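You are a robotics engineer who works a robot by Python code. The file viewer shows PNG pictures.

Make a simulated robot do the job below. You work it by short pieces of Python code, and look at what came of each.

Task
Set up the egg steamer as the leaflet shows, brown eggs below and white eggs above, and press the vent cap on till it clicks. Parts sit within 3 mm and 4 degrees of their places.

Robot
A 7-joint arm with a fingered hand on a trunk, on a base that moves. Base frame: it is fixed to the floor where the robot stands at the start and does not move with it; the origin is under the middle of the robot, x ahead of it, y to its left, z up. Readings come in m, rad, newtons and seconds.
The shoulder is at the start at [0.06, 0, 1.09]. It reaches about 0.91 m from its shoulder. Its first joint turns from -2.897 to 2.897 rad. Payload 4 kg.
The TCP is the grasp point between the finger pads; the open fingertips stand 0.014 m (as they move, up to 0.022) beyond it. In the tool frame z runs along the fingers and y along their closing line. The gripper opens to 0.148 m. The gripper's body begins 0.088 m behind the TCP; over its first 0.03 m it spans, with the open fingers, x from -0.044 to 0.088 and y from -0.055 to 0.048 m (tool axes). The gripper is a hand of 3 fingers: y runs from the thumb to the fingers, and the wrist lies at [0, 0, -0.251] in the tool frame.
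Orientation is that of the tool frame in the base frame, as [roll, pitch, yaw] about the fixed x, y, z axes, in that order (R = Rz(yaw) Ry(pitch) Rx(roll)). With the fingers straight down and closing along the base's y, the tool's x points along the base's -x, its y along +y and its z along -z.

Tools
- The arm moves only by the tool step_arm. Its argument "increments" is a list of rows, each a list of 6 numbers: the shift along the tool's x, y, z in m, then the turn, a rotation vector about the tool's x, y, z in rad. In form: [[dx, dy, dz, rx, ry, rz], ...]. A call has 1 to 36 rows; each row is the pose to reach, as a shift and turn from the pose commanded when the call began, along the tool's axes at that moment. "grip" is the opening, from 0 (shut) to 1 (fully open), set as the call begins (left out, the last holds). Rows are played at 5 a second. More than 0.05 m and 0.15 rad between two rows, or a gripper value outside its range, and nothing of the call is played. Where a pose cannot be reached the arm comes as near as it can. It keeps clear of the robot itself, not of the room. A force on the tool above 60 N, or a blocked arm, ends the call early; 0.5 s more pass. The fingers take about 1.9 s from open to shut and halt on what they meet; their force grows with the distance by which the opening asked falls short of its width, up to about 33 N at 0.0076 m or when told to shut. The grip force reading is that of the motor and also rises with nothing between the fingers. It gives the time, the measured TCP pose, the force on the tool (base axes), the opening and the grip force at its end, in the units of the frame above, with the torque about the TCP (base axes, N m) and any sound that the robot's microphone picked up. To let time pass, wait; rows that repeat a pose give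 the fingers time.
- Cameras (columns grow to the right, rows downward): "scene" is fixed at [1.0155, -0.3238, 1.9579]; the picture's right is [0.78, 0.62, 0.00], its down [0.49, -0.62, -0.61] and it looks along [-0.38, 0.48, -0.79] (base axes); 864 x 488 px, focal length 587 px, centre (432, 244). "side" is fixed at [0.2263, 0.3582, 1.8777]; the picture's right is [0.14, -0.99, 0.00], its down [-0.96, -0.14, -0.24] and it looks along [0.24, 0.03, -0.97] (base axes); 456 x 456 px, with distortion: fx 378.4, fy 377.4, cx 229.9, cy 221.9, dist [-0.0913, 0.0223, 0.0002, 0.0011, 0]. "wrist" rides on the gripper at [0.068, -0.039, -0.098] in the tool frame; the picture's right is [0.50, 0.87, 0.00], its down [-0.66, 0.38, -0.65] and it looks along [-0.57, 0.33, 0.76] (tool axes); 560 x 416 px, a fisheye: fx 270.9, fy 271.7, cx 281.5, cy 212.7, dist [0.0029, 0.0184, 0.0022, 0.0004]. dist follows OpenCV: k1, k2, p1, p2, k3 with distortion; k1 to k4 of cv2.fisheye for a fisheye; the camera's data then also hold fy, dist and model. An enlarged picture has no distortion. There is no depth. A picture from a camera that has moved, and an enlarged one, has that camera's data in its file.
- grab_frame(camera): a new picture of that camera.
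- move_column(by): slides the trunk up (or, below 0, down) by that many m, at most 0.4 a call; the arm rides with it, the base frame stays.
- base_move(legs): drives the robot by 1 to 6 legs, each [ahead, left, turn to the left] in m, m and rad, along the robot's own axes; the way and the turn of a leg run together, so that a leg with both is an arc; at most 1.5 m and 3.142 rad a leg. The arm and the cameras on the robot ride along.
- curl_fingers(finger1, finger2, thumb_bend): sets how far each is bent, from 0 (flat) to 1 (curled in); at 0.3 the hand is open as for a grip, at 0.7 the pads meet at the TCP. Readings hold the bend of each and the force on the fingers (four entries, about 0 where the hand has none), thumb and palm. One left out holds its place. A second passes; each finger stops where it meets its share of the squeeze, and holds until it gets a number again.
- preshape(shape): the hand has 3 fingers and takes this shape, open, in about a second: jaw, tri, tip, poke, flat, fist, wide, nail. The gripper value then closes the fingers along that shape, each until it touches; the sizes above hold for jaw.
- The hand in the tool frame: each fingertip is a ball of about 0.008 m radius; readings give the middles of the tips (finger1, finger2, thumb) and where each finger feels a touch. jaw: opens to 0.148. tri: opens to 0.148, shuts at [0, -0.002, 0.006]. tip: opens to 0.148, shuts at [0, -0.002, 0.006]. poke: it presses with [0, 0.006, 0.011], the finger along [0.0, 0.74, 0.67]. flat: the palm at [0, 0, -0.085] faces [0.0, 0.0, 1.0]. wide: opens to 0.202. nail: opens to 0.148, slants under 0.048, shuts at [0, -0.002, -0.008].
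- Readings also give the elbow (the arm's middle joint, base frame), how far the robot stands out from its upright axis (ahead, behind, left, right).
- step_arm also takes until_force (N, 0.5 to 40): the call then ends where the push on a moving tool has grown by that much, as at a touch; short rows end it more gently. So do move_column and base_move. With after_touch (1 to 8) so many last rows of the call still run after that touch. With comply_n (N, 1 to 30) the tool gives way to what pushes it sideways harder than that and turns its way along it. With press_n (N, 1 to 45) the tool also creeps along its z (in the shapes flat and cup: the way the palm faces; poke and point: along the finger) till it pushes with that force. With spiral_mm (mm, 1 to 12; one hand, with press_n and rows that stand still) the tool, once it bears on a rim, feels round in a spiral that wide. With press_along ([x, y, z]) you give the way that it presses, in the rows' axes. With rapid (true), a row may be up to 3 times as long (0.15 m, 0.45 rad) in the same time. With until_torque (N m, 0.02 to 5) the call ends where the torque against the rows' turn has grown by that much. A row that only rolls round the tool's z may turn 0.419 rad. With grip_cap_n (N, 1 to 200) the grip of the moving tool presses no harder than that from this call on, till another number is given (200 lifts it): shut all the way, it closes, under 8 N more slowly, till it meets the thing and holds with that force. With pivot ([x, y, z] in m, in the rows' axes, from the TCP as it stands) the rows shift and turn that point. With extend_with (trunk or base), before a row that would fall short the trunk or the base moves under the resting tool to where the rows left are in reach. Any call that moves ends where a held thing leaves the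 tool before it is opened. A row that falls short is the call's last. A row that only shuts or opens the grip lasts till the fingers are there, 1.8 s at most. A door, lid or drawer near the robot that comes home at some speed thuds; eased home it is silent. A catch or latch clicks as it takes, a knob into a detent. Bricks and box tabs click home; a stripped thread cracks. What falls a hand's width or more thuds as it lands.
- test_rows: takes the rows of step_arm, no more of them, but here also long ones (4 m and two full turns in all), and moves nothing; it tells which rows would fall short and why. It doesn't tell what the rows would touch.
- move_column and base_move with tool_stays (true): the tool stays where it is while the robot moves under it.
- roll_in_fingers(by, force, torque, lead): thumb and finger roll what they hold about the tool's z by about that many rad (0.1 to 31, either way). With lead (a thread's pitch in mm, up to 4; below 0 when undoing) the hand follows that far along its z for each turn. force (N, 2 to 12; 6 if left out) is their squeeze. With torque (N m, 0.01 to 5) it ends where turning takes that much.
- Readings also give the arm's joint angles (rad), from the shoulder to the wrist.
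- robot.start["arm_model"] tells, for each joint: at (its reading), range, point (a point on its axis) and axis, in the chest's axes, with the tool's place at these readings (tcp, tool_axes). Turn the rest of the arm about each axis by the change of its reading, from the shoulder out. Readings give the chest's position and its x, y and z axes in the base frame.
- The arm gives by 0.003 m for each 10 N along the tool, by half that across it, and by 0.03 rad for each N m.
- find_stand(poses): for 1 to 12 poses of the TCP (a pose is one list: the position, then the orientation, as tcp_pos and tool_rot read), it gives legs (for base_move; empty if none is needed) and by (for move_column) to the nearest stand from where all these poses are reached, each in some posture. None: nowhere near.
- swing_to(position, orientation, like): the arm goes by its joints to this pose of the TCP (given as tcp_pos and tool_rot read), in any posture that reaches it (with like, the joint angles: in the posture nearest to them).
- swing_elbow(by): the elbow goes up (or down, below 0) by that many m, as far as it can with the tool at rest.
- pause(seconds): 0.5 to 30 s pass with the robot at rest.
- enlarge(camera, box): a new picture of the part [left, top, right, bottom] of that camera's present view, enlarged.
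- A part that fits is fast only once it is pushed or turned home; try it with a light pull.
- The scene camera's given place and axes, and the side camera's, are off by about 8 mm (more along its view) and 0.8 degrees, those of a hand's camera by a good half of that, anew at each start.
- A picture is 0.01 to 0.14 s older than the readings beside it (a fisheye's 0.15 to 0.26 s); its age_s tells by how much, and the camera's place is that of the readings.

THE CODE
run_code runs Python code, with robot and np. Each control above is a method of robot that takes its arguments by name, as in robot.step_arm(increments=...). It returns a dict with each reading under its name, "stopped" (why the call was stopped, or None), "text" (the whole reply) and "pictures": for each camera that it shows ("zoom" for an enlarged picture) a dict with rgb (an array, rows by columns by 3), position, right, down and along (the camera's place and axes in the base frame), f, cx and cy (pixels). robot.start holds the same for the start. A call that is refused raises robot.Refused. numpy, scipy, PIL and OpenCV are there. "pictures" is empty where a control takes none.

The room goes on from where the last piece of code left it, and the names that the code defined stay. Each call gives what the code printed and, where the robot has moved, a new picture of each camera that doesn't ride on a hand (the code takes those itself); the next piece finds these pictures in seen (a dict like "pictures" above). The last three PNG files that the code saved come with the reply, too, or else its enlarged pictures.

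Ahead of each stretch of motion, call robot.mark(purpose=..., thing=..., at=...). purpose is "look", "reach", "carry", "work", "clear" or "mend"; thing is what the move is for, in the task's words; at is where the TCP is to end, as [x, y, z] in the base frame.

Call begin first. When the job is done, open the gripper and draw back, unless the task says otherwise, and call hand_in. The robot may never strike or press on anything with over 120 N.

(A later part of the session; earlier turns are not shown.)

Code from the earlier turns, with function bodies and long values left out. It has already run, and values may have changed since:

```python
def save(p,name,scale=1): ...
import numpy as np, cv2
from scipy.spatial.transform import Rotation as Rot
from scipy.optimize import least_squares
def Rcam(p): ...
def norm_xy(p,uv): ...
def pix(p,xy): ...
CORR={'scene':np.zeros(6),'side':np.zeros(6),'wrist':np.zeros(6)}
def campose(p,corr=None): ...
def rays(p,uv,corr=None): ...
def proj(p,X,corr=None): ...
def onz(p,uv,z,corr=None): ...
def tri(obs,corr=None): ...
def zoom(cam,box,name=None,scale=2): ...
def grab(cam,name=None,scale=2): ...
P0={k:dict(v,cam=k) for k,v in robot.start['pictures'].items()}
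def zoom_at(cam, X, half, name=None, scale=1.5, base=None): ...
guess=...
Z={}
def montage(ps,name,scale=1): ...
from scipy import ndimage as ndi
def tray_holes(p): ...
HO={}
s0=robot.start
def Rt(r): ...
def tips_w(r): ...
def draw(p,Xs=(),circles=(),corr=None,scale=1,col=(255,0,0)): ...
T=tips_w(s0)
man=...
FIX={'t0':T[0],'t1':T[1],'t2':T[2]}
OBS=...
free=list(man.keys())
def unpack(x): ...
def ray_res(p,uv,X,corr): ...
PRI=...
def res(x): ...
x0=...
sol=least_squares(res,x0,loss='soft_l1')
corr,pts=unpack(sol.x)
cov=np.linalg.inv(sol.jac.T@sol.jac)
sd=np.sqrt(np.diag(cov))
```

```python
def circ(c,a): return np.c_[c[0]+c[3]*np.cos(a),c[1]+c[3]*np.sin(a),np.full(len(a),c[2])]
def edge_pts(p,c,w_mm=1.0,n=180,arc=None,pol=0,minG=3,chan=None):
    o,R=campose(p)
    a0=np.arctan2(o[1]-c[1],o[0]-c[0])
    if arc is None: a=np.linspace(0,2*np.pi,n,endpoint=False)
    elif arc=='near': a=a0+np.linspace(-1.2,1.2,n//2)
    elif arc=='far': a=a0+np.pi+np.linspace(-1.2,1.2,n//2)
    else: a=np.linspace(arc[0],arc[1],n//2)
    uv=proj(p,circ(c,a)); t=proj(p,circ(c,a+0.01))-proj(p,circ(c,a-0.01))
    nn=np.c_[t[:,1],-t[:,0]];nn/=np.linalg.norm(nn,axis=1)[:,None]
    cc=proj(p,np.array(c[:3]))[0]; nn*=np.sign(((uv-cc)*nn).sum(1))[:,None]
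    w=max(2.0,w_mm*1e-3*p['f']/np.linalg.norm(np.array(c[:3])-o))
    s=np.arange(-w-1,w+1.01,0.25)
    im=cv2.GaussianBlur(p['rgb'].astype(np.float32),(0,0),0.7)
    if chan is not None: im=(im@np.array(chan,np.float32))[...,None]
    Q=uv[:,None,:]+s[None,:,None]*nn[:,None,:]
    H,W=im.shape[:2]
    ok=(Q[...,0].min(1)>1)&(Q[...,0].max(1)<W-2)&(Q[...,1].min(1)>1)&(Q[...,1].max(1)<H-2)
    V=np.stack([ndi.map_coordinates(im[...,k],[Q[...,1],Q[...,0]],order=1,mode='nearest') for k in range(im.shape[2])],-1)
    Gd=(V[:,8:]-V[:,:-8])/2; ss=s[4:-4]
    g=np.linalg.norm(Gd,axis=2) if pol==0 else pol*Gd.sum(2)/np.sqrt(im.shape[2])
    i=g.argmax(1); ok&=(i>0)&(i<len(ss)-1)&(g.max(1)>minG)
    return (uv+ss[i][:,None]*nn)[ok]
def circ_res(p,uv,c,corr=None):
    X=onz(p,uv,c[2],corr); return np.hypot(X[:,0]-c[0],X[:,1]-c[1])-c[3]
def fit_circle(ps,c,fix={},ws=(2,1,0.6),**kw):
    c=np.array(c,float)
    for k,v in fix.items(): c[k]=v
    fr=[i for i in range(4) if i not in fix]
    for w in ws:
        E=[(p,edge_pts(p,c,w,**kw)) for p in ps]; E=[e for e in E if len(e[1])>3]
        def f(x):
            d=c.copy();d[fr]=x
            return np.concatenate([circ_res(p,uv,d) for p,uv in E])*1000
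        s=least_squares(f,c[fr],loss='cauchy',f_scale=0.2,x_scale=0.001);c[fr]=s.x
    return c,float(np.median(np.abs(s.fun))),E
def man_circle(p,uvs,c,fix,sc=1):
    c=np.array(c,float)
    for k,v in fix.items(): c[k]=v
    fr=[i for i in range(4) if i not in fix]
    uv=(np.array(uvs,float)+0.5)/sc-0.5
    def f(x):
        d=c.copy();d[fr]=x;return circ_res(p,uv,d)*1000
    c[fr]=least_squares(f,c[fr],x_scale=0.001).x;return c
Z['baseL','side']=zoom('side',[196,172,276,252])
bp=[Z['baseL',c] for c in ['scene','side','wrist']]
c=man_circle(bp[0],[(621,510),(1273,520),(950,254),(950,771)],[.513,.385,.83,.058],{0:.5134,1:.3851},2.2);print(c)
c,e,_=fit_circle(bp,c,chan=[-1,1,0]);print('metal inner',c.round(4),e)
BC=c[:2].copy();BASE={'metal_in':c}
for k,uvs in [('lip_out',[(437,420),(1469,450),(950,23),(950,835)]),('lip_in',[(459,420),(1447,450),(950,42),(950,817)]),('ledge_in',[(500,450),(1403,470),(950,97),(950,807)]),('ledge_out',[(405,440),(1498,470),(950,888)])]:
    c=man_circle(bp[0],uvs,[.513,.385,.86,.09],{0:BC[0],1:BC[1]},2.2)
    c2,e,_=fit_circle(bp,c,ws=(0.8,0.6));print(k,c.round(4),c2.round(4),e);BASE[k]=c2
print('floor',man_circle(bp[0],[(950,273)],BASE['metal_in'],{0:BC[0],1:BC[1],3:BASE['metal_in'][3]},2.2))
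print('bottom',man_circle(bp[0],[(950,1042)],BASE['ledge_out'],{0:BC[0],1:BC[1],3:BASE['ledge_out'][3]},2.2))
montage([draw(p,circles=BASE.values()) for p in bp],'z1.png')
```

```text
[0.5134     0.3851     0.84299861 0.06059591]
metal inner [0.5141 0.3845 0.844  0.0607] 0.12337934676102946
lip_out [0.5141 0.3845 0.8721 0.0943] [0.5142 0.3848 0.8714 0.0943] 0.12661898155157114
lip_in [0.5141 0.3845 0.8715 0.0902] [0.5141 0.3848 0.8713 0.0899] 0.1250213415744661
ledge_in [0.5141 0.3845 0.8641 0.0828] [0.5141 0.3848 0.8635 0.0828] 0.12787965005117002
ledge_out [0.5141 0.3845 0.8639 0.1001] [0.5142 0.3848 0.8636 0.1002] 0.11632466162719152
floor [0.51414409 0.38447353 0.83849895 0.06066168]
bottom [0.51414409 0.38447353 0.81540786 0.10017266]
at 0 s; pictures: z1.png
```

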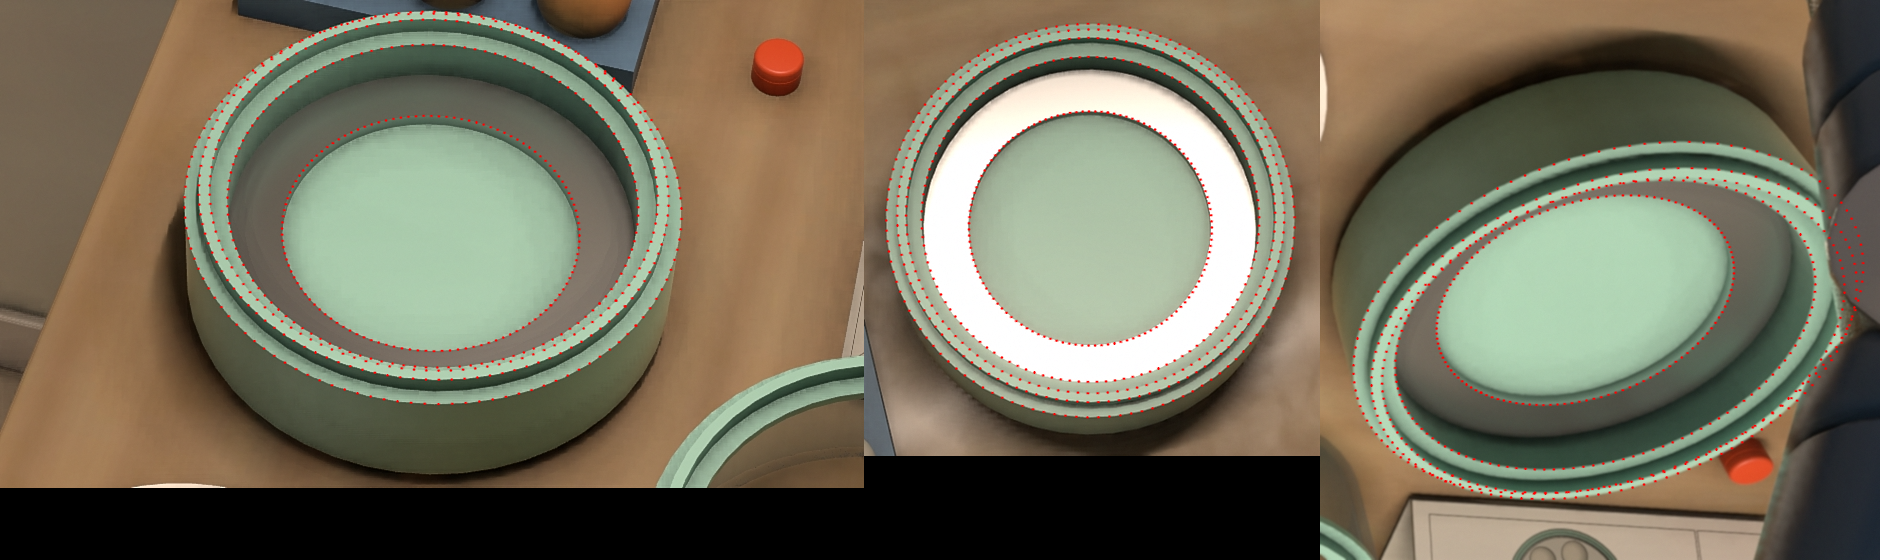

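```python
Z['ringL','side']=zoom('side',[220,97,298,175])
rp=[Z['ringL','scene'],Z['ringL','side'],Z['ring','wrist']]
RING={}
c=man_circle(rp[0],[(513,440),(1406,550),(930,120),(1000,877)],[.763,.351,.865,.083],{3:0.0828},2.2);print(c)
c,e,_=fit_circle(rp,c,ws=(1,0.8,0.6));print('ledge_in',c.round(4),e);RING['ledge_in']=c
RC=c[:2].copy()
for k,dz in [('lip_out',0.0078),('lip_in',0.0078),('ledge_out',0)]:
    c2,e,_=fit_circle(rp,[RC[0],RC[1],c[2]+dz,BASE[k][3]],ws=(0.8,0.6));print(k,c2.round(4),e);RING[k]=c2
RING['bot_out']=np.array([*RC,0.807,0.1002]);RING['bot_in']=np.array([*RC,0.807,0.096])
montage([draw(p,circles=RING.values()) for p in rp],'z1.png')
dp=[Z['dish',c] for c in ['scene','side','wrist']]
DISH={}
c=man_circle(dp[0],[(280,230),(635,225),(457,62),(457,395)],[.593,-.02,.817,.058],{0:.5932,1:-.0205});print(c)
c,e,_=fit_circle(dp,c,ws=(1,0.6));print('dish rim out',c.round(4),e);DISH['out']=c
c,e,_=fit_circle(dp,c-[0,0,0,.004],ws=(1,0.6));print('dish rim in',c.round(4),e);DISH['in']=c
print('floor',man_circle(dp[0],[(457,84)],c,{0:c[0],1:c[1],3:c[3]}))
c=DISH['out'];print('bottom',man_circle(dp[0],[(457,409)],c,{0:c[0],1:c[1],3:c[3]}))
DISH['knob']=np.array([c[0],c[1],0.8276,0.0075]);DISH['knobb']=np.array([c[0],c[1],0.811,0.008])
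montage([draw(p,circles=DISH.values()) for p in dp],'z2.png')
TR={}
for k,xy in [('trayA',(0.5547,0.1721)),('trayB',(0.723,0.069))]:
    tp=[Z[k,c] for c in ['scene','side','wrist']]
    c,e,_=fit_circle(tp,[*xy,0.8113,0.088],ws=(3,1,0.6),pol=-1);print(k,c.round(4),e);TR[k]=c
    h,e,_=fit_circle(tp,[xy[0]+0.0623*np.cos(.1711),xy[1]+0.0623*np.sin(.1711),0.8113,0.0175],ws=(2,1,0.6),pol=1);print('hole',h.round(4),e)
montage([draw(p,circles=[c,h,[*xy,0.8566,0.011],[*xy,0.8113,0.009]]) for p in tp],'z3.png')
```

```text
[0.76193905 0.3523122  0.86825174 0.0828    ]
ledge_in [0.7623 0.3515 0.8694 0.0827] 0.12469536326986663
lip_out [0.7623 0.3515 0.8774 0.0943] 0.1449712056402902
lip_in [0.7623 0.3515 0.8773 0.0899] 0.1280010040358992
ledge_out [0.7623 0.3515 0.8694 0.1001] 0.13116784030109407
[ 0.5932     -0.0205      0.81865949  0.05825214]
dish rim out [ 0.5934 -0.0204  0.8193  0.0582] 0.08955796809206537
dish rim in [ 0.5934 -0.0204  0.8193  0.0542] 0.09077509742285231
floor [ 0.59344182 -0.02037452  0.81062363  0.05416297]
bottom [ 0.59344852 -0.02036714  0.80731239  0.05817853]
trayA [0.5547 0.1721 0.8116 0.0889] 0.11694601177952846
hole [0.6161 0.1827 0.8115 0.018 ] 0.11839977161225666
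trayB [0.723  0.069  0.8115 0.0889] 0.11323829480497372
hole [0.7844 0.0796 0.8114 0.0181] 0.11061128823821806
at 0 s; pictures: z1.png, z2.png, z3.png
```

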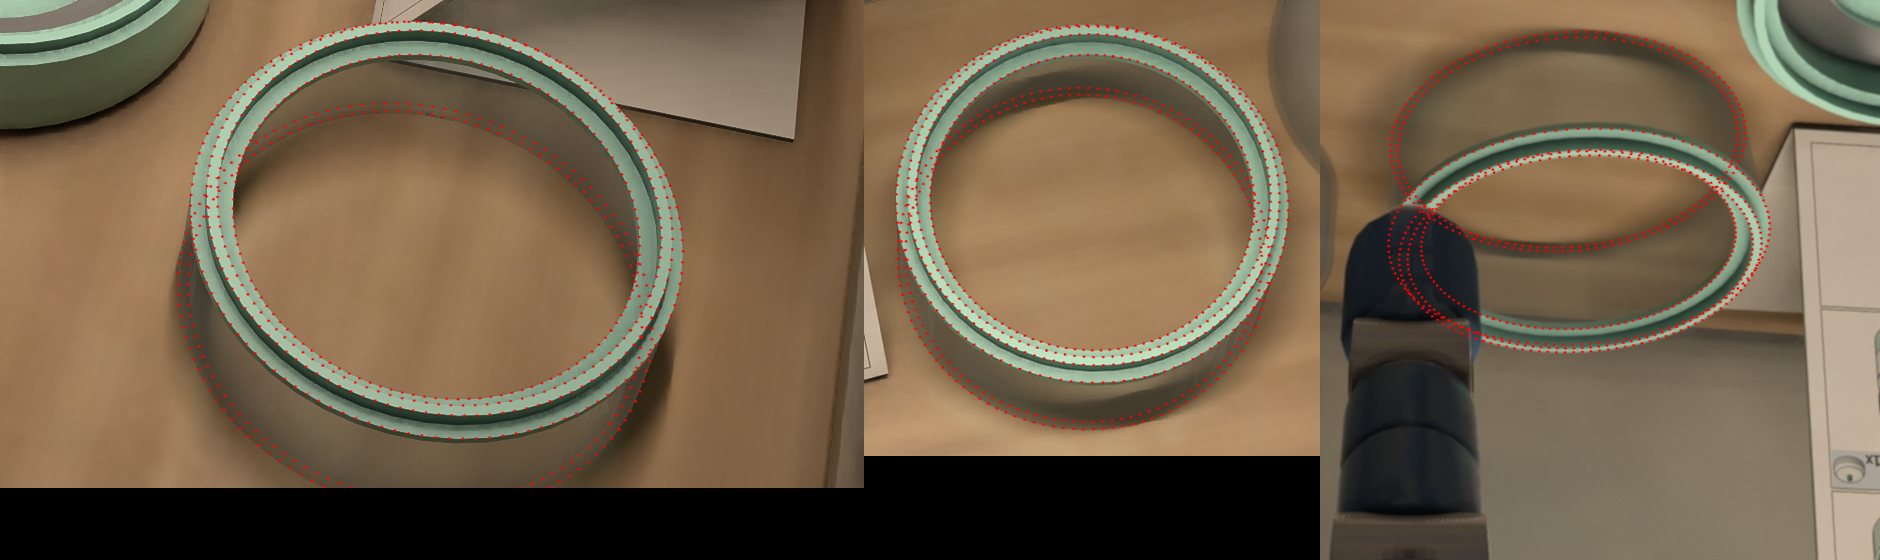

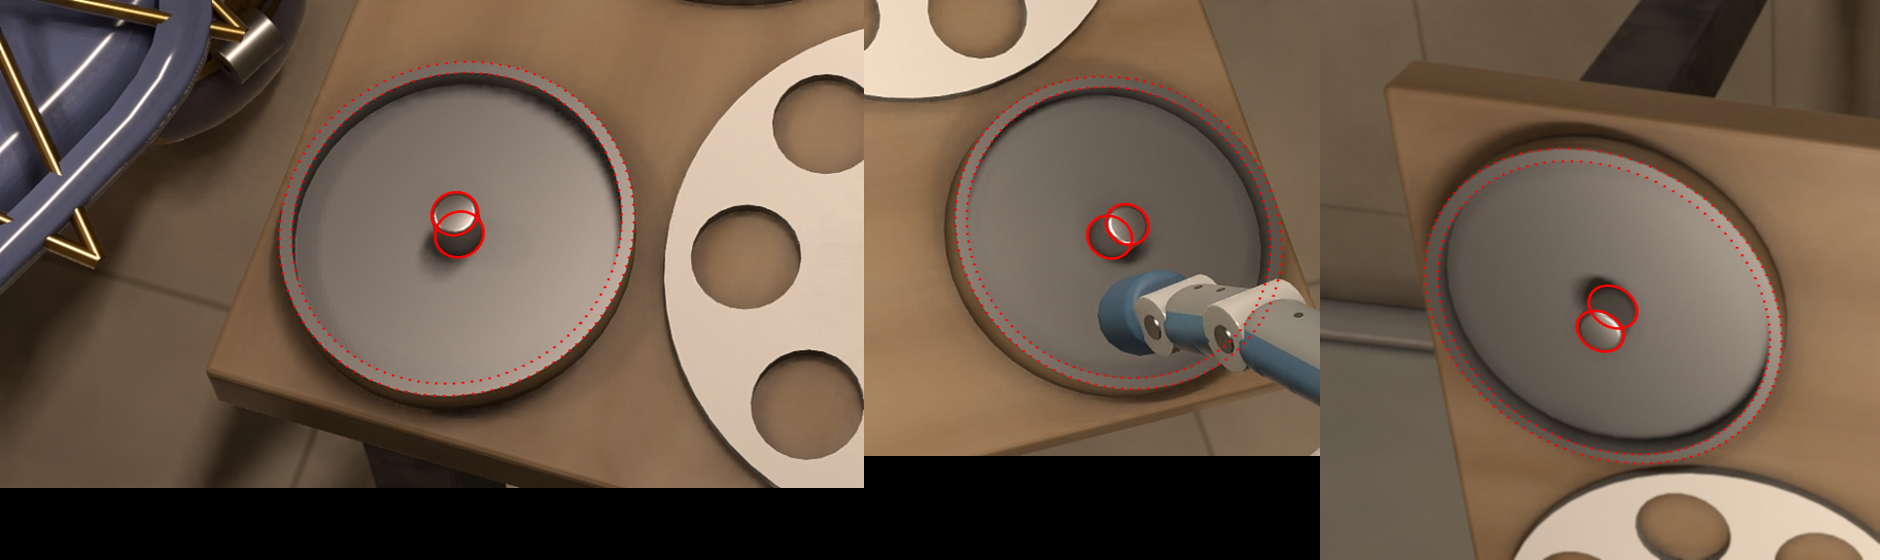

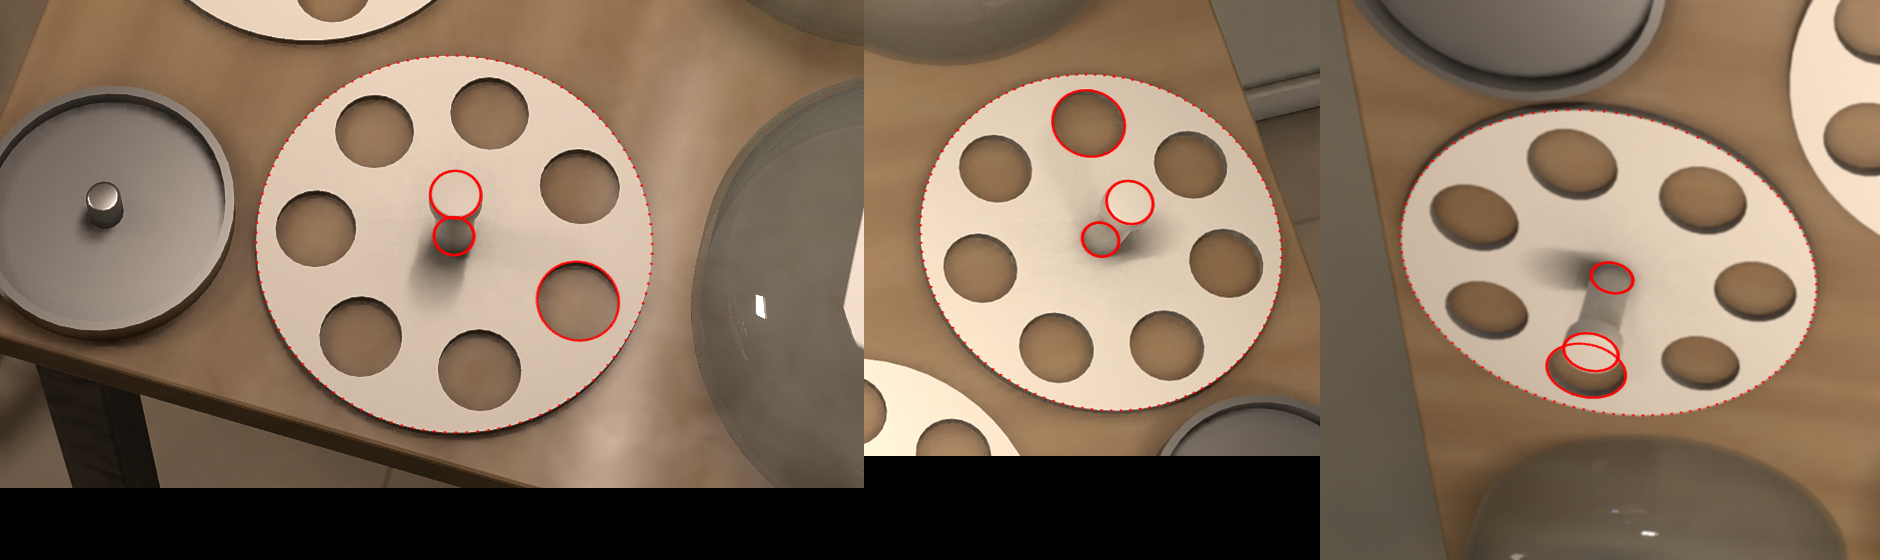

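```python
Z['rob','scene']=zoom('scene',[0,100,480,488],'z1.png',2)
Z['rob','side']=zoom('side',[90,230,456,456],'z2.png',2.5)
Z['rob','wrist']=zoom('wrist',[150,0,500,200],'z3.png',2)
```

```text
at 0 s; pictures: z1.png, z2.png, z3.png
```

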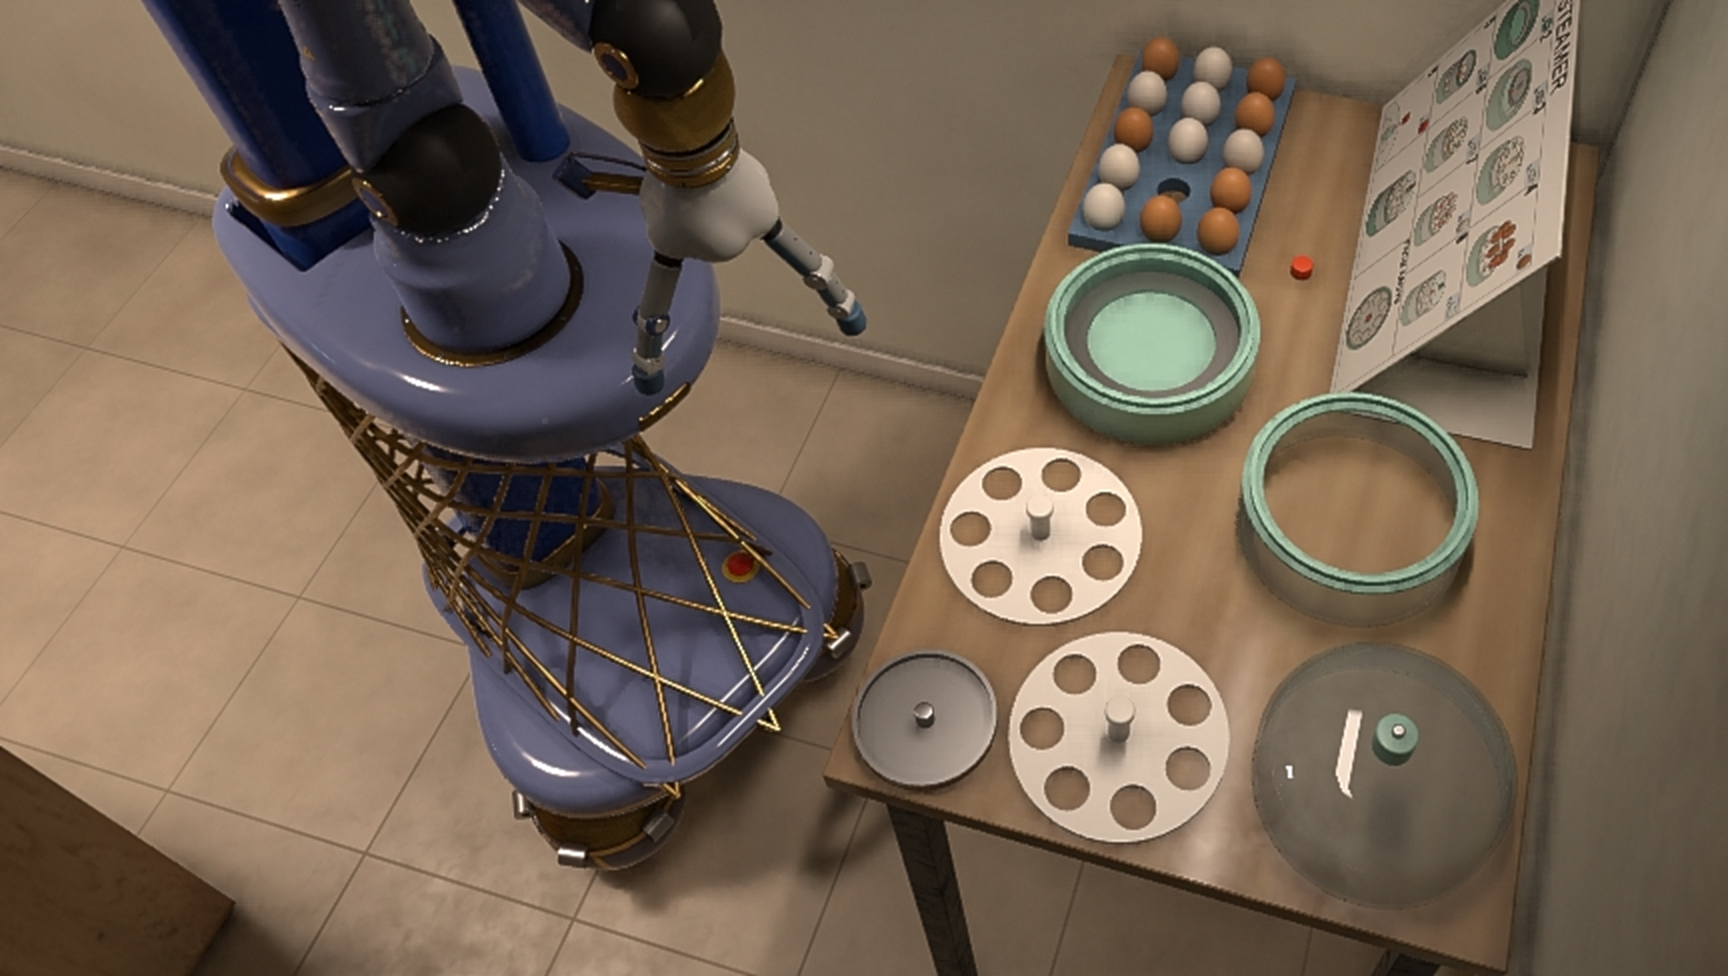

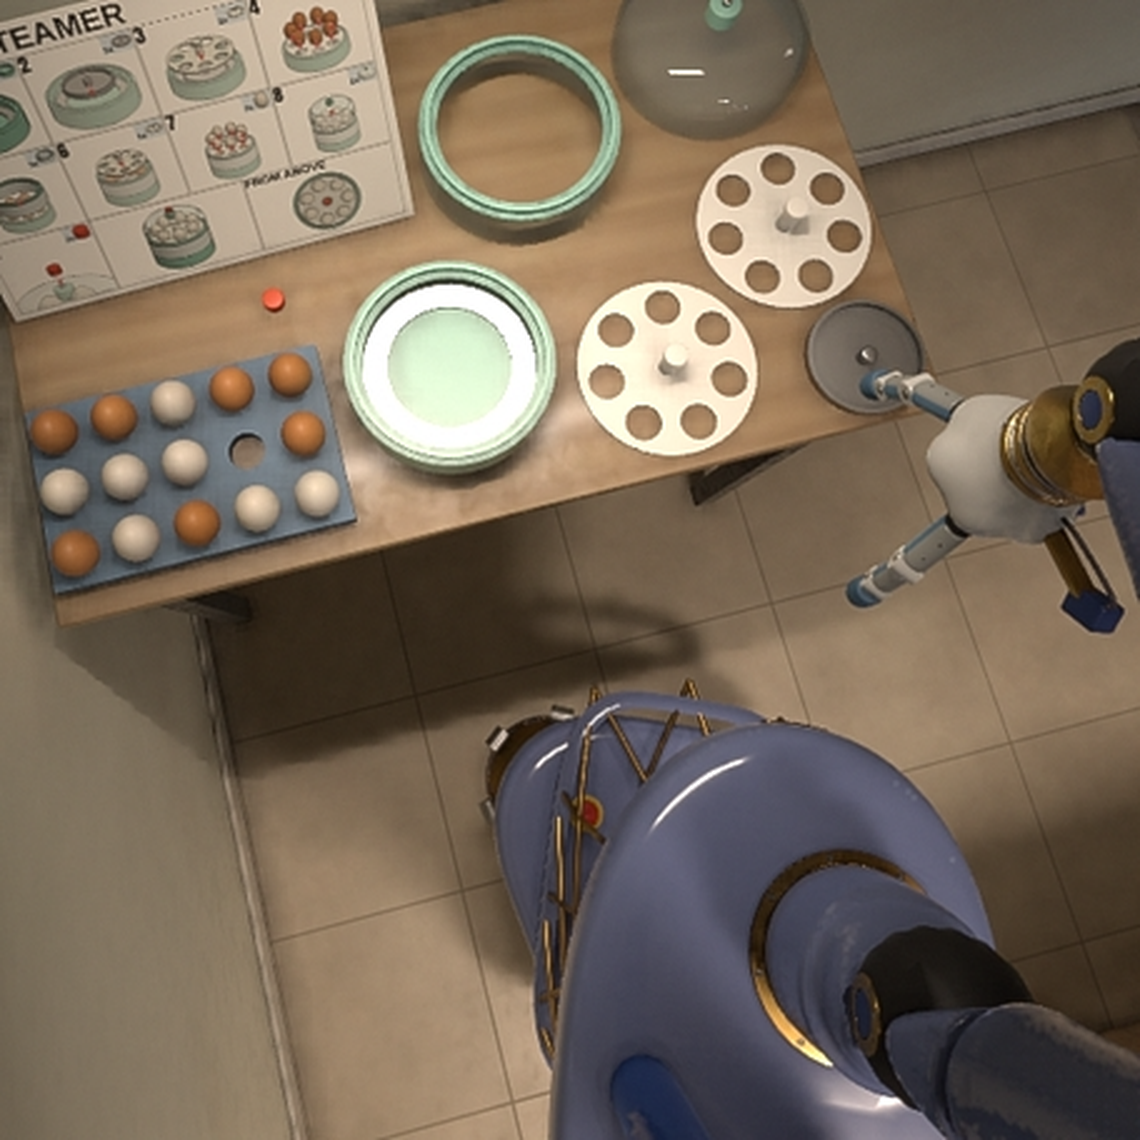

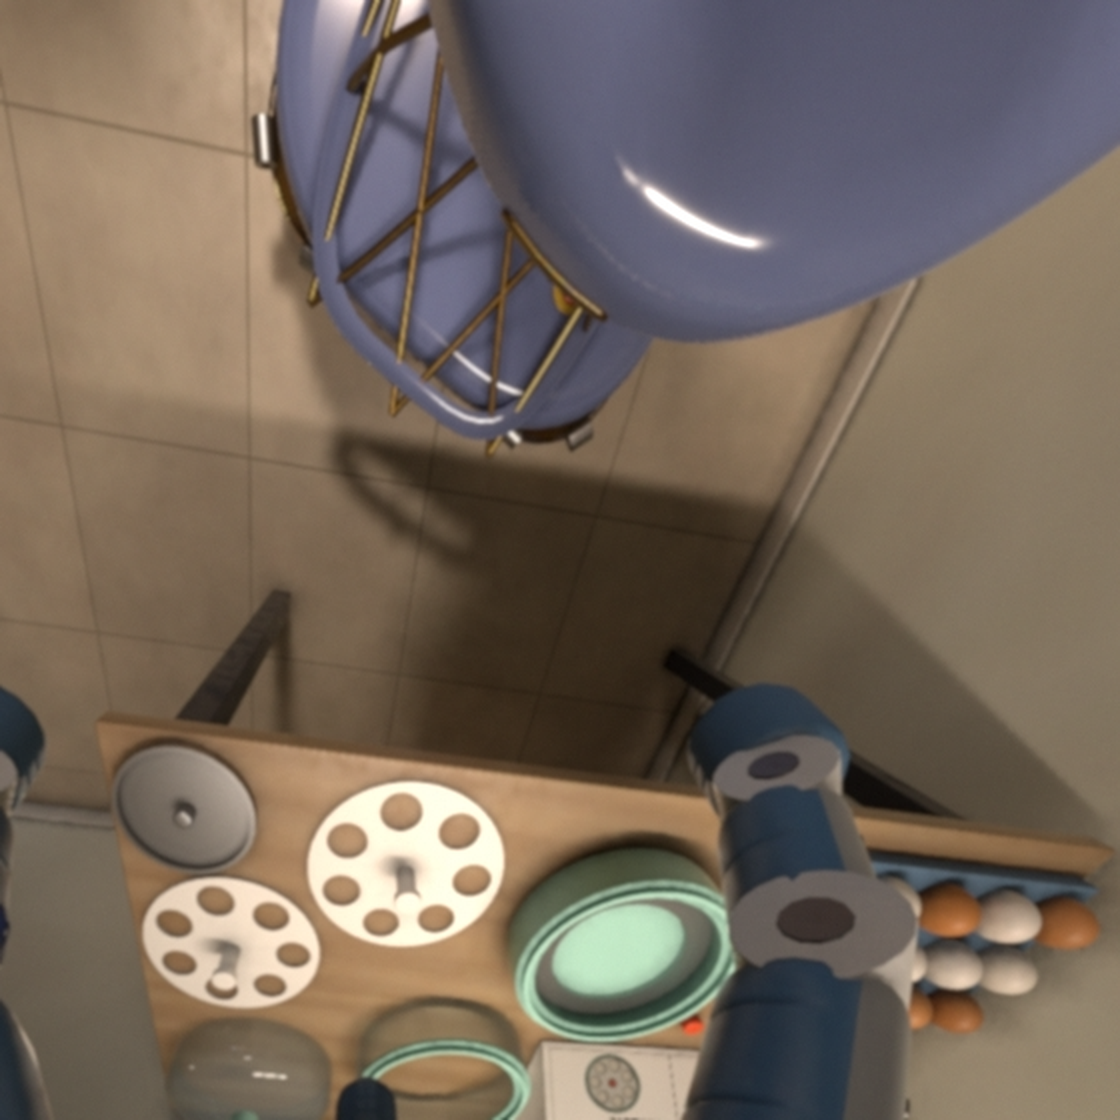

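```python
TO=np.array([0.5598,-0.1051]);th=np.arctan2(0.7107+0.1051,0.2207-0.5598)-np.pi/2
U=np.array([np.cos(th),np.sin(th)]);V=np.array([-np.sin(th),np.cos(th)]);print(np.degrees(th))
def tuv(X): X=np.atleast_2d(X);return np.c_[(X[:,:2]-TO)@U,(X[:,:2]-TO)@V,X[:,2:]].round(4)
sc,sd_,wr=Z['rob','scene'],Z['rob','side'],Z['rob','wrist']
print('wall floor line scene',tuv(onz(sc,np.array([(5,168),(200,215),(730,340),(975,400)])/2,0)))
print('wall floor line side',tuv(onz(sd_,np.array([(235,745),(273,940),(308,1130)])/2.5,0)))
print('wall floor line wrist',tuv(onz(wr,np.array([(880,297),(752,540),(695,660)])/2,0)))
print('back wall floor side',tuv(onz(sd_,np.array([(865,168),(1135,108)])/2.5,0)))
print('legs',tuv(onz(sd_,np.array([(250,620),(248,592),(695,505),(690,478)])/2.5,0)),tuv(onz(wr,np.array([(290,593),(272,590),(665,660),(672,648)])/2,0)))
print('table corners',tuv(onz(sc,np.array([(824,770),(1507,968),(1598,146),(1116,57)])/2,0.807)))
print('plate',tri([(sc,np.array((666,405))/2),(sd_,np.array((795,722))/2.5),(wr,np.array((555,265))/2)]))
for z in [0.86,0.89]: print('platform',onz(sd_,np.array([(790,726),(700,742),(620,820),(575,930),(555,1080),(900,775),(975,870)])/2.5,z).round(3))
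print('wheel',onz(sd_,np.array([(497,737),(563,710),(485,800)])/2.5,0.08).round(3), onz(sd_,np.array([(595,690),(690,680)])/2.5,0.2).round(3))
for nm,a,b in [('leaf TR',(629,74),(46,108)),('leaf TL',(621,202),(206,69)),('leaf BR',(530,253),(223,162)),('leaf BL',(549,141),(90,197))]:
    X,e=tri([(P0['scene'],a),(P0['side'],b)]);print(nm,X.round(3),tuv(X),np.round(e,4))
Z['eggsL','scene']=zoom('scene',[420,108,520,210],'z1.png',2.2)
Z['eggsL','side']=zoom('side',[90,190,206,296],'z2.png',2.5)
```

```text
22.570975647733494
wall floor line scene [[-2.1072  0.9074  0.    ]
 [-1.6915  0.907   0.    ]
 [-0.6665  0.9114  0.    ]
 [-0.2349  0.9091  0.    ]]
wall floor line side [[-0.1611  0.8899  0.    ]
 [-0.4583  0.8906  0.    ]
 [-0.7258  0.8941  0.    ]]
wall floor line wrist [[-0.4543  0.9085  0.    ]
 [-0.1585  0.8915  0.    ]
 [ 0.0442  0.8924  0.    ]]
back wall floor side [[ 0.5495 -0.4289  0.    ]
 [ 0.5432 -0.9547  0.    ]]
legs [[0.0265 0.8263 0.    ]
 [0.0721 0.8202 0.    ]
 [0.0319 0.0562 0.    ]
 [0.0782 0.0507 0.    ]] [[0.0341 0.0609 0.    ]
 [0.0337 0.0266 0.    ]
 [0.0523 0.8312 0.    ]
 [0.0292 0.8345 0.    ]]
table corners [[-1.000e-04  3.700e-03  8.070e-01]
 [ 5.403e-01  3.800e-03  8.070e-01]
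 [ 5.363e-01  8.866e-01  8.070e-01]
 [-2.100e-03  8.788e-01  8.070e-01]]
plate (array([0.23302105, 0.0387359 , 0.86828482]), [np.float64(0.0002616671189131176), np.float64(0.0020275591552098324), np.float64(0.0018742705875517862)])
platform [[ 0.231  0.041  0.86 ]
 [ 0.206  0.118  0.86 ]
 [ 0.131  0.18   0.86 ]
 [ 0.039  0.208  0.86 ]
 [-0.075  0.211  0.86 ]
 [ 0.204 -0.056  0.86 ]
 [ 0.137 -0.123  0.86 ]]
platform [[ 0.231  0.051  0.89 ]
 [ 0.206  0.125  0.89 ]
 [ 0.134  0.185  0.89 ]
 [ 0.045  0.212  0.89 ]
 [-0.066  0.215  0.89 ]
 [ 0.205 -0.044  0.89 ]
 [ 0.139 -0.109  0.89 ]]
wheel [[0.148 0.245 0.08 ]
 [0.203 0.149 0.08 ]
 [0.054 0.25  0.08 ]] [[ 0.24   0.12   0.2  ]
 [ 0.275 -0.015  0.2  ]]
leaf TR [0.642 0.874 1.075] [[0.4512 0.8726 1.075 ]] [0.0011 0.0011]
leaf TL [0.813 0.509 1.064] [[0.4695 0.4695 1.0637]] [0.0026 0.0026]
leaf BR [0.67 0.45 0.83] [[0.3144 0.47   0.83  ]] [0.0069 0.0069]
leaf BL [0.501 0.819 0.818] [[0.3009 0.8761 0.818 ]] [0.0007 0.0007]
at 0 s; pictures: z1.png, z2.png
```

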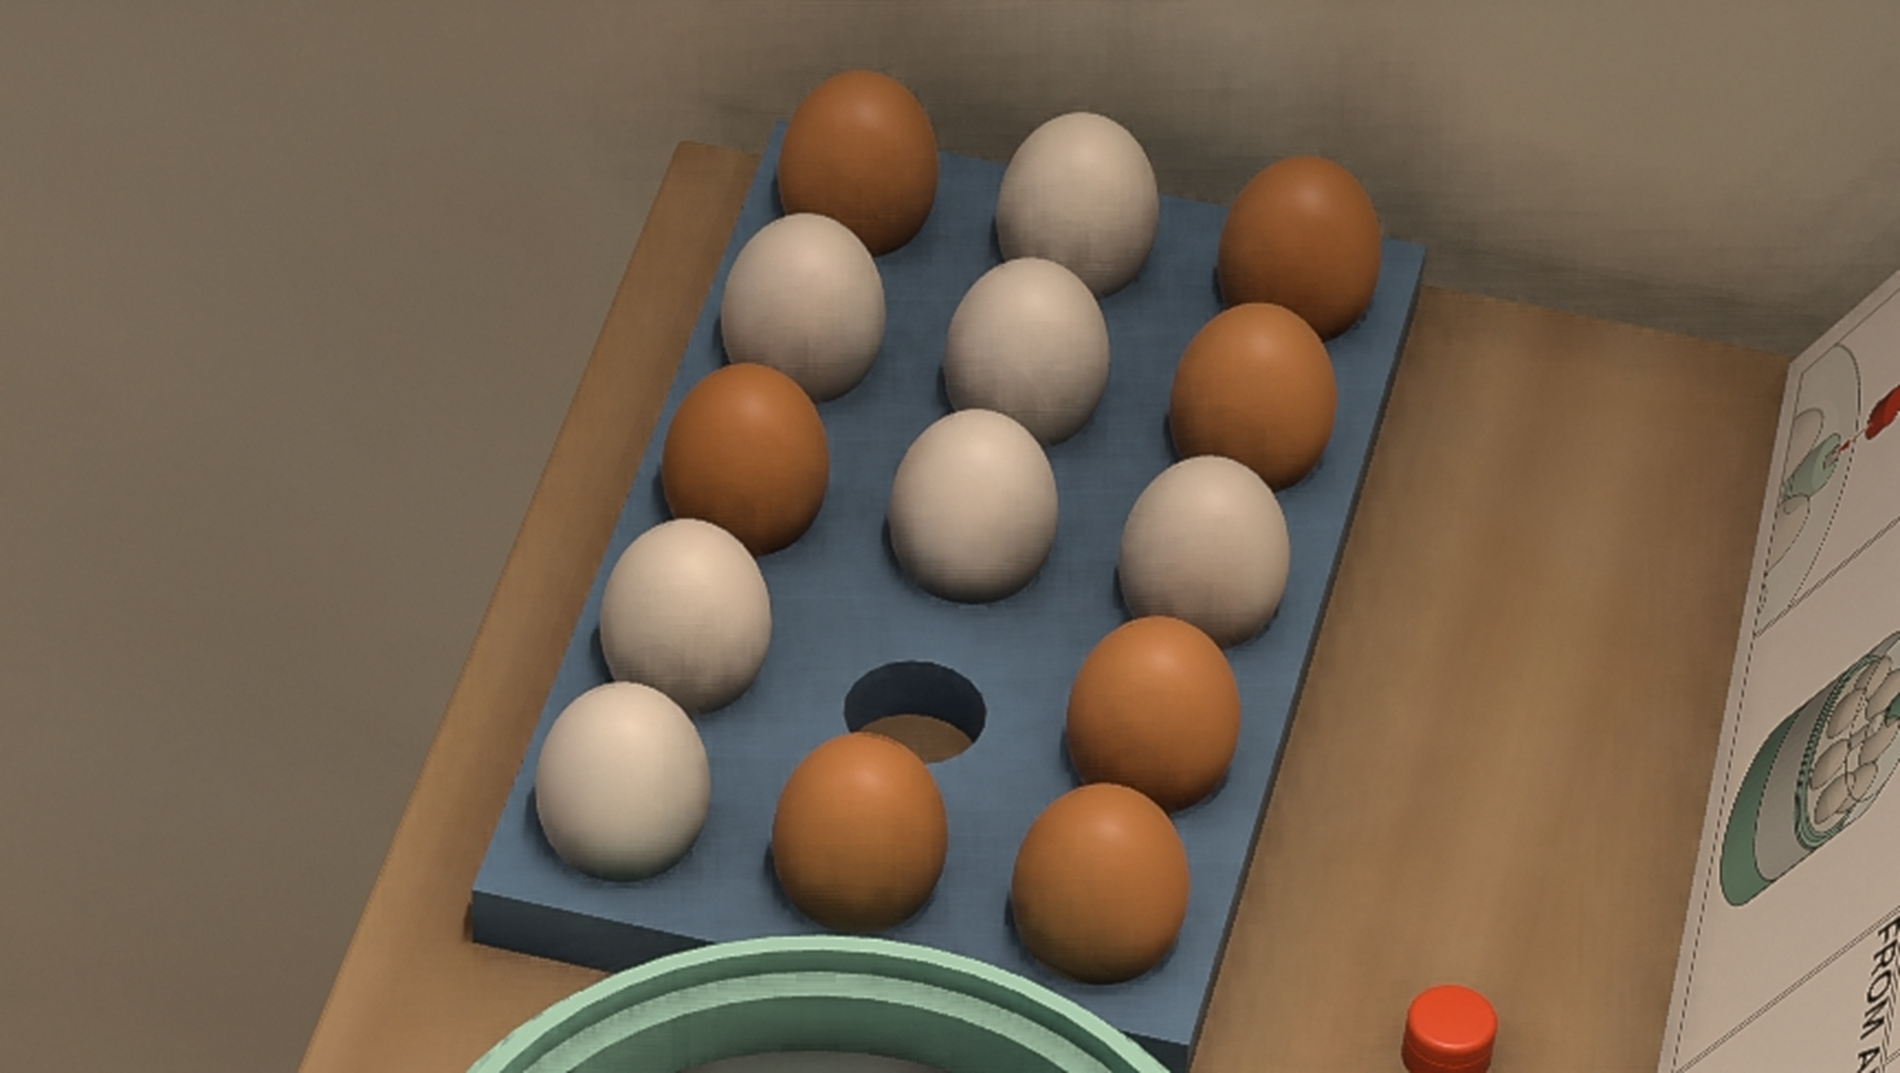

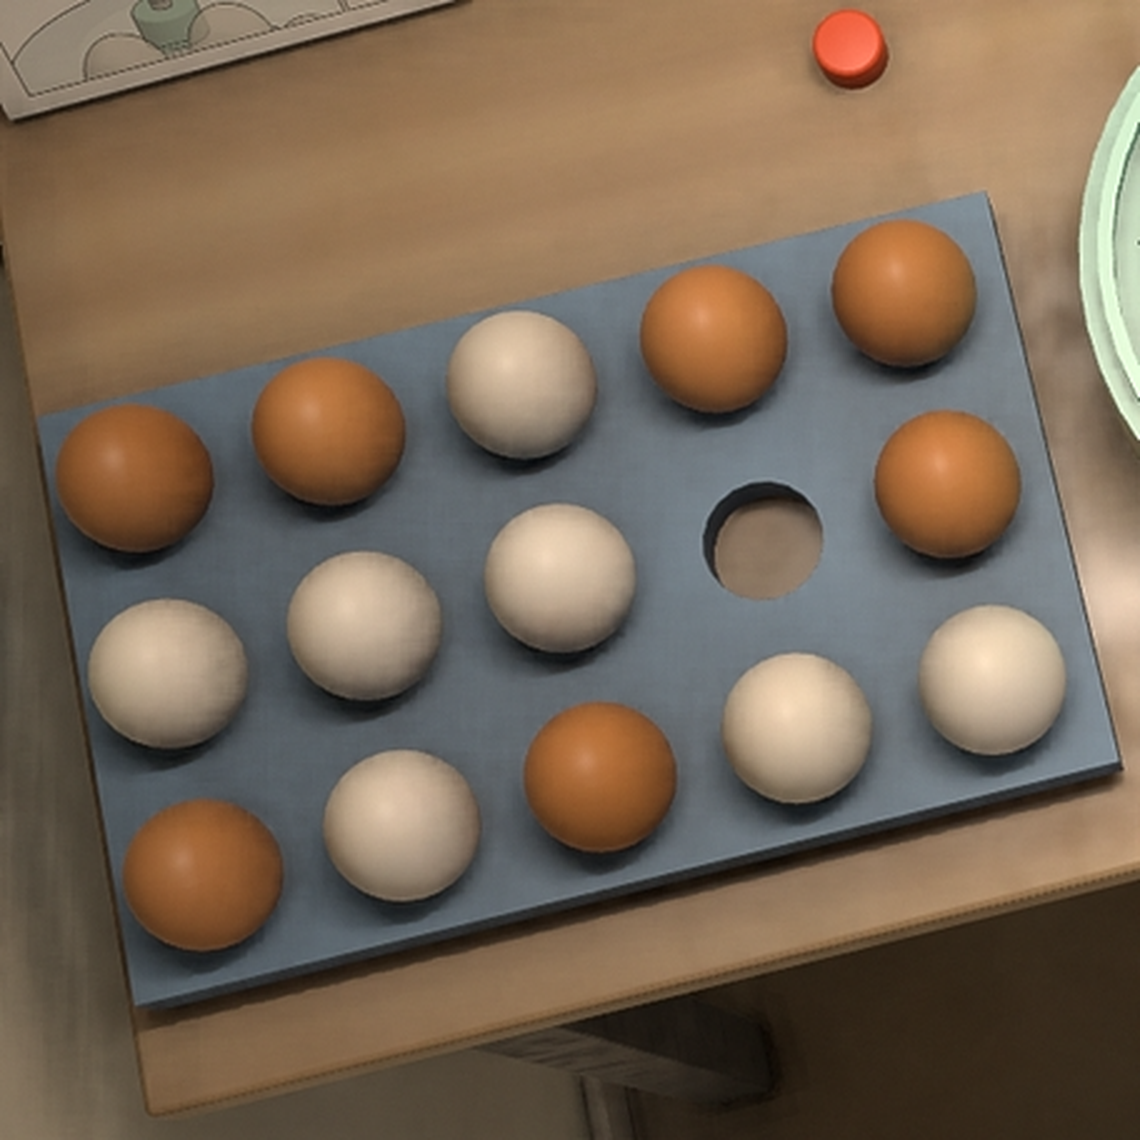

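```python
tt=np.linspace(0,np.pi,200)
def egg_prof(sh):
    a,b,k=sh; z=-b*np.cos(tt); r=a*np.sin(tt)*(1+k*np.cos(tt)); return r,z
def egg_supp(N,sh,ax):
    r,z=egg_prof(sh); nz=N@ax; npp=np.sqrt(np.maximum(1-nz**2,0))
    S=npp[:,None]*r[None]+nz[:,None]*z[None]; i=S.argmax(1)
    perp=(N-nz[:,None]*ax)/np.maximum(npp,1e-9)[:,None]
    return S.max(1), perp*r[i][:,None]+z[i][:,None]*ax
def egg_outline(p,C,sh,ax=np.array([0,0,1.]),n=90):
    o,R=campose(p); d=C-o;L=np.linalg.norm(d);d=d/L
    e1=np.cross(d,[0.3,0.2,1]);e1/=np.linalg.norm(e1);e2=np.cross(d,e1)
    a=np.linspace(0,2*np.pi,n,endpoint=False);M=np.cos(a)[:,None]*e1+np.sin(a)[:,None]*e2
    N=M.copy()
    for _ in range(3):
        h,P=egg_supp(N,sh,ax); s=h/L; N=M*np.sqrt(1-s**2)[:,None]-s[:,None]*d
    return C+P,N
def egg_edges(p,C,sh,ax=np.array([0,0,1.]),w_mm=1.5,minG=5):
    P,N=egg_outline(p,C,sh,ax); uv=proj(p,P); nn=proj(p,P+1e-4*N)-uv; nn/=np.linalg.norm(nn,axis=1)[:,None]
    o,_=campose(p); w=max(2.,w_mm*1e-3*p['f']/np.linalg.norm(C-o)); s=np.arange(-w-1,w+1.01,0.25)
    im=cv2.GaussianBlur(p['rgb'].astype(np.float32),(0,0),0.7);Q=uv[:,None,:]+s[None,:,None]*nn[:,None,:]
    Vv=np.stack([ndi.map_coordinates(im[...,k],[Q[...,1],Q[...,0]],order=1,mode='nearest') for k in range(3)],-1)
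    g=np.linalg.norm((Vv[:,8:]-Vv[:,:-8])/2,axis=2);ss=s[4:-4];i=g.argmax(1)
    H,W=im.shape[:2]
    ok=(i>0)&(i<len(ss)-1)&(g.max(1)>minG)&(uv[:,0]>w+2)&(uv[:,0]<W-w-2)&(uv[:,1]>w+2)&(uv[:,1]<H-w-2)
    e=(uv+ss[i][:,None]*nn)[ok]; 
    if len(e)==0: return o,np.zeros((0,3))
    o,d=rays(p,e); N=N[ok]; N=N-(N*d).sum(1)[:,None]*d; N/=np.linalg.norm(N,axis=1)[:,None]
    return o,N
def egg_res(E,C,sh,ax=np.array([0,0,1.])):
    return np.concatenate([egg_supp(N,sh,ax)[0]+N@(C-o) for o,N in E if len(N)])*1000
side_uv={(2,0):(135,478),(2,1):(329,431),(2,2):(522,384),(2,3):(714,338),(2,4):(904,293),(1,0):(168,673),(1,1):(364,625),(1,2):(560,577),(1,4):(948,483),(0,0):(204,874),(0,1):(402,825),(0,2):(600,776),(0,3):(797,727),(0,4):(992,679)}
BROWN=[(2,0),(2,1),(2,3),(2,4),(1,4),(0,0),(0,2)]
ep=[Z['eggsL','scene'],Z['eggsL','side']]
keys=list(side_uv)
x=np.r_[0.0215,0.028,0.1,np.concatenate([onz(ep[1],np.array(side_uv[k])/2.5,0.844)[0] for k in keys])]
for w in (3,1.5,0.8):
    EE=[[egg_edges(p,x[3+3*i:6+3*i],x[:3],w_mm=w) for p in ep] for i in range(14)]
    s=least_squares(lambda x:np.concatenate([egg_res(EE[i],x[3+3*i:6+3*i],x[:3]) for i in range(14)]),x,loss='cauchy',f_scale=0.2,x_scale=np.r_[.001,.001,.05,[.001]*42]);x=s.x
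print(x[:3],np.median(np.abs(s.fun)));SH=x[:3].copy()
EGG={k:x[3+3*i:6+3*i].copy() for i,k in enumerate(keys)}
for k in keys: print(k,EGG[k].round(4),tuv(EGG[k]))
r,z=egg_prof(SH);print('max r',r.max(),'at',z[r.argmax()])
h=man_circle(ep[0],[(845,712),(986,712),(915,661)],[0.4,0.56,0.828,0.018],{2:0.828},2.2);h,e,_=fit_circle(ep,h,arc=None);print('hole',h,e)
def draw_eggs(p,Cs,axs=None,im=None):
    im=p['rgb'].copy() if im is None else im
    for j,C in enumerate(Cs):
        for q in proj(p,egg_outline(p,C,SH,np.array([0,0,1.]) if axs is None else axs[j],40)[0]): cv2.circle(im,tuple(int(round(v*16)) for v in q),12,(0,255,0),-1,cv2.LINE_AA,4)
    return im
montage([draw_eggs(p,EGG.values()) for p in ep],'z1.png',1.4)
```

```text
[0.02101942 0.02765015 0.03926916] 0.14715819931942
(2, 0) [0.3951 0.7462 0.8422] [[0.1746 0.8493 0.8422]]
(2, 1) [0.4171 0.6934 0.8424] [[0.1747 0.7921 0.8424]]
(2, 2) [0.4391 0.6406 0.8423] [[0.1748 0.7349 0.8423]]
(2, 3) [0.4613 0.5878 0.8422] [[0.175  0.6777 0.8422]]
(2, 4) [0.4833 0.5352 0.8422] [[0.1751 0.6206 0.8422]]
(1, 0) [0.3404 0.7234 0.8425] [[0.1154 0.8493 0.8425]]
(1, 1) [0.3624 0.6705 0.8425] [[0.1155 0.792  0.8425]]
(1, 2) [0.3845 0.6178 0.8424] [[0.1156 0.7349 0.8424]]
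(1, 4) [0.4286 0.5123 0.842 ] [[0.1158 0.6204 0.842 ]]
(0, 0) [0.2858 0.7004 0.8425] [[0.0562 0.849  0.8425]]
(0, 1) [0.3078 0.6478 0.8427] [[0.0563 0.7919 0.8427]]
(0, 2) [0.3299 0.5949 0.8425] [[0.0564 0.7346 0.8425]]
(0, 3) [0.3519 0.5423 0.8425] [[0.0565 0.6776 0.8425]]
(0, 4) [0.374  0.4894 0.8424] [[0.0566 0.6203 0.8424]]
max r 0.02103559875915124 at -0.0010909920289445814
hole [0.40652735 0.56505194 0.82632588 0.01761129] 0.17093588835510704
at 0 s; pictures: z1.png
```

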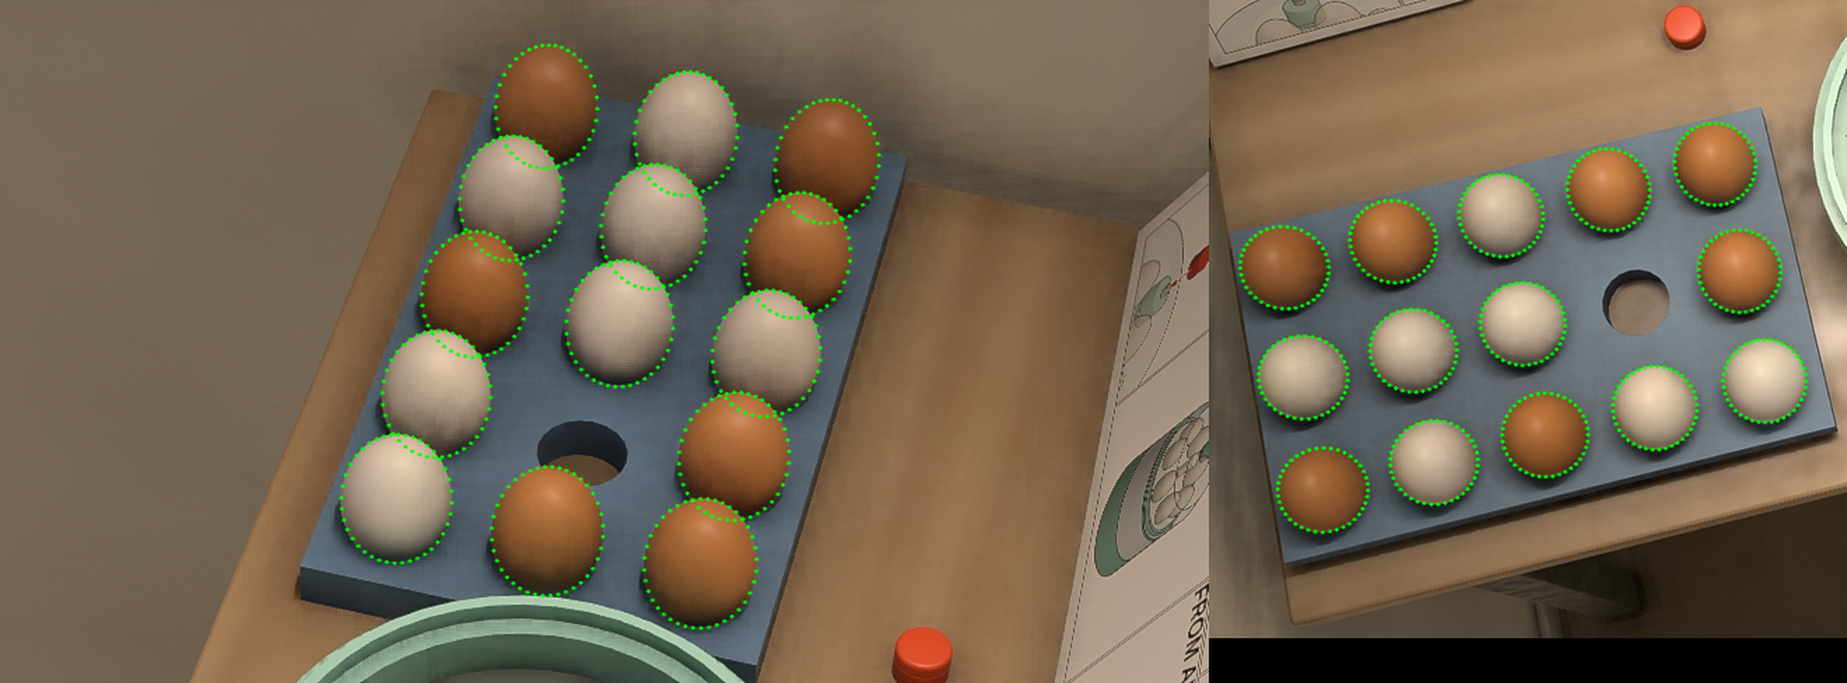

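```python
def W(u,v,z=None):
    xy=TO+u*U+v*V
    return xy if z is None else np.r_[xy,z]
tgt=W(-0.268,0.42); print(tgt)
a=th/2; Rm=np.array([[np.cos(a),np.sin(a)],[-np.sin(a),np.cos(a)]])
leg=Rm@tgt/(np.sin(a)/a); print(leg)
robot.mark(purpose='reach',thing='water dish',at=[0.593,-0.02,0.828])
r=robot.base_move(legs=[[float(leg[0]),float(leg[1]),float(th)]])
print(r['text'])
LOG=[r]
w1=grab('wrist','z1.png')
```

```text
[0.15111993 0.17986421]
[0.18458819 0.14776619]
t: 2.1
tcp_pos: [0.4979, 0.3713, 1.1284]
tool_rot: [3.141, 0.0, -2.744]
wrist_force: [0.2, -0.3, 0.1]
wrist_torque: [-0.02, -0.01, 0.03]
opening: 0.1479
grasp_force: 0.1
shape: jaw
bend: [0.3, 0.3, 0.3]
finger forces: [0.1, 0.1, 0.1, 0.1, 0.1, 0.0]
fingertips: [[0.0713, 0.0413, 0.0062], [-0.0708, 0.0419, 0.0059], [0.0003, -0.0817, 0.0055]]
joint angles: [-0.068, -0.066, 0.052, 1.895, 0.003, 1.311, -1.452]
elbow: [0.2183, 0.2138, 1.4259]
trunk travel left (down, up): [-0.525, 0.065]
robot x, y, heading: [0.1486, 0.1765, 0.398]
stands out: [0.477, 0.337, 0.342, 0.303]
chest position: [0.1499, 0.1819, 1.0901]
chest axes: [[0.9221, 0.3869, -0.0002], [-0.3869, 0.9221, -0.0004], [0.0, 0.0004, 1.0]]
at 2 s; pictures: scene, side, z1.png
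```

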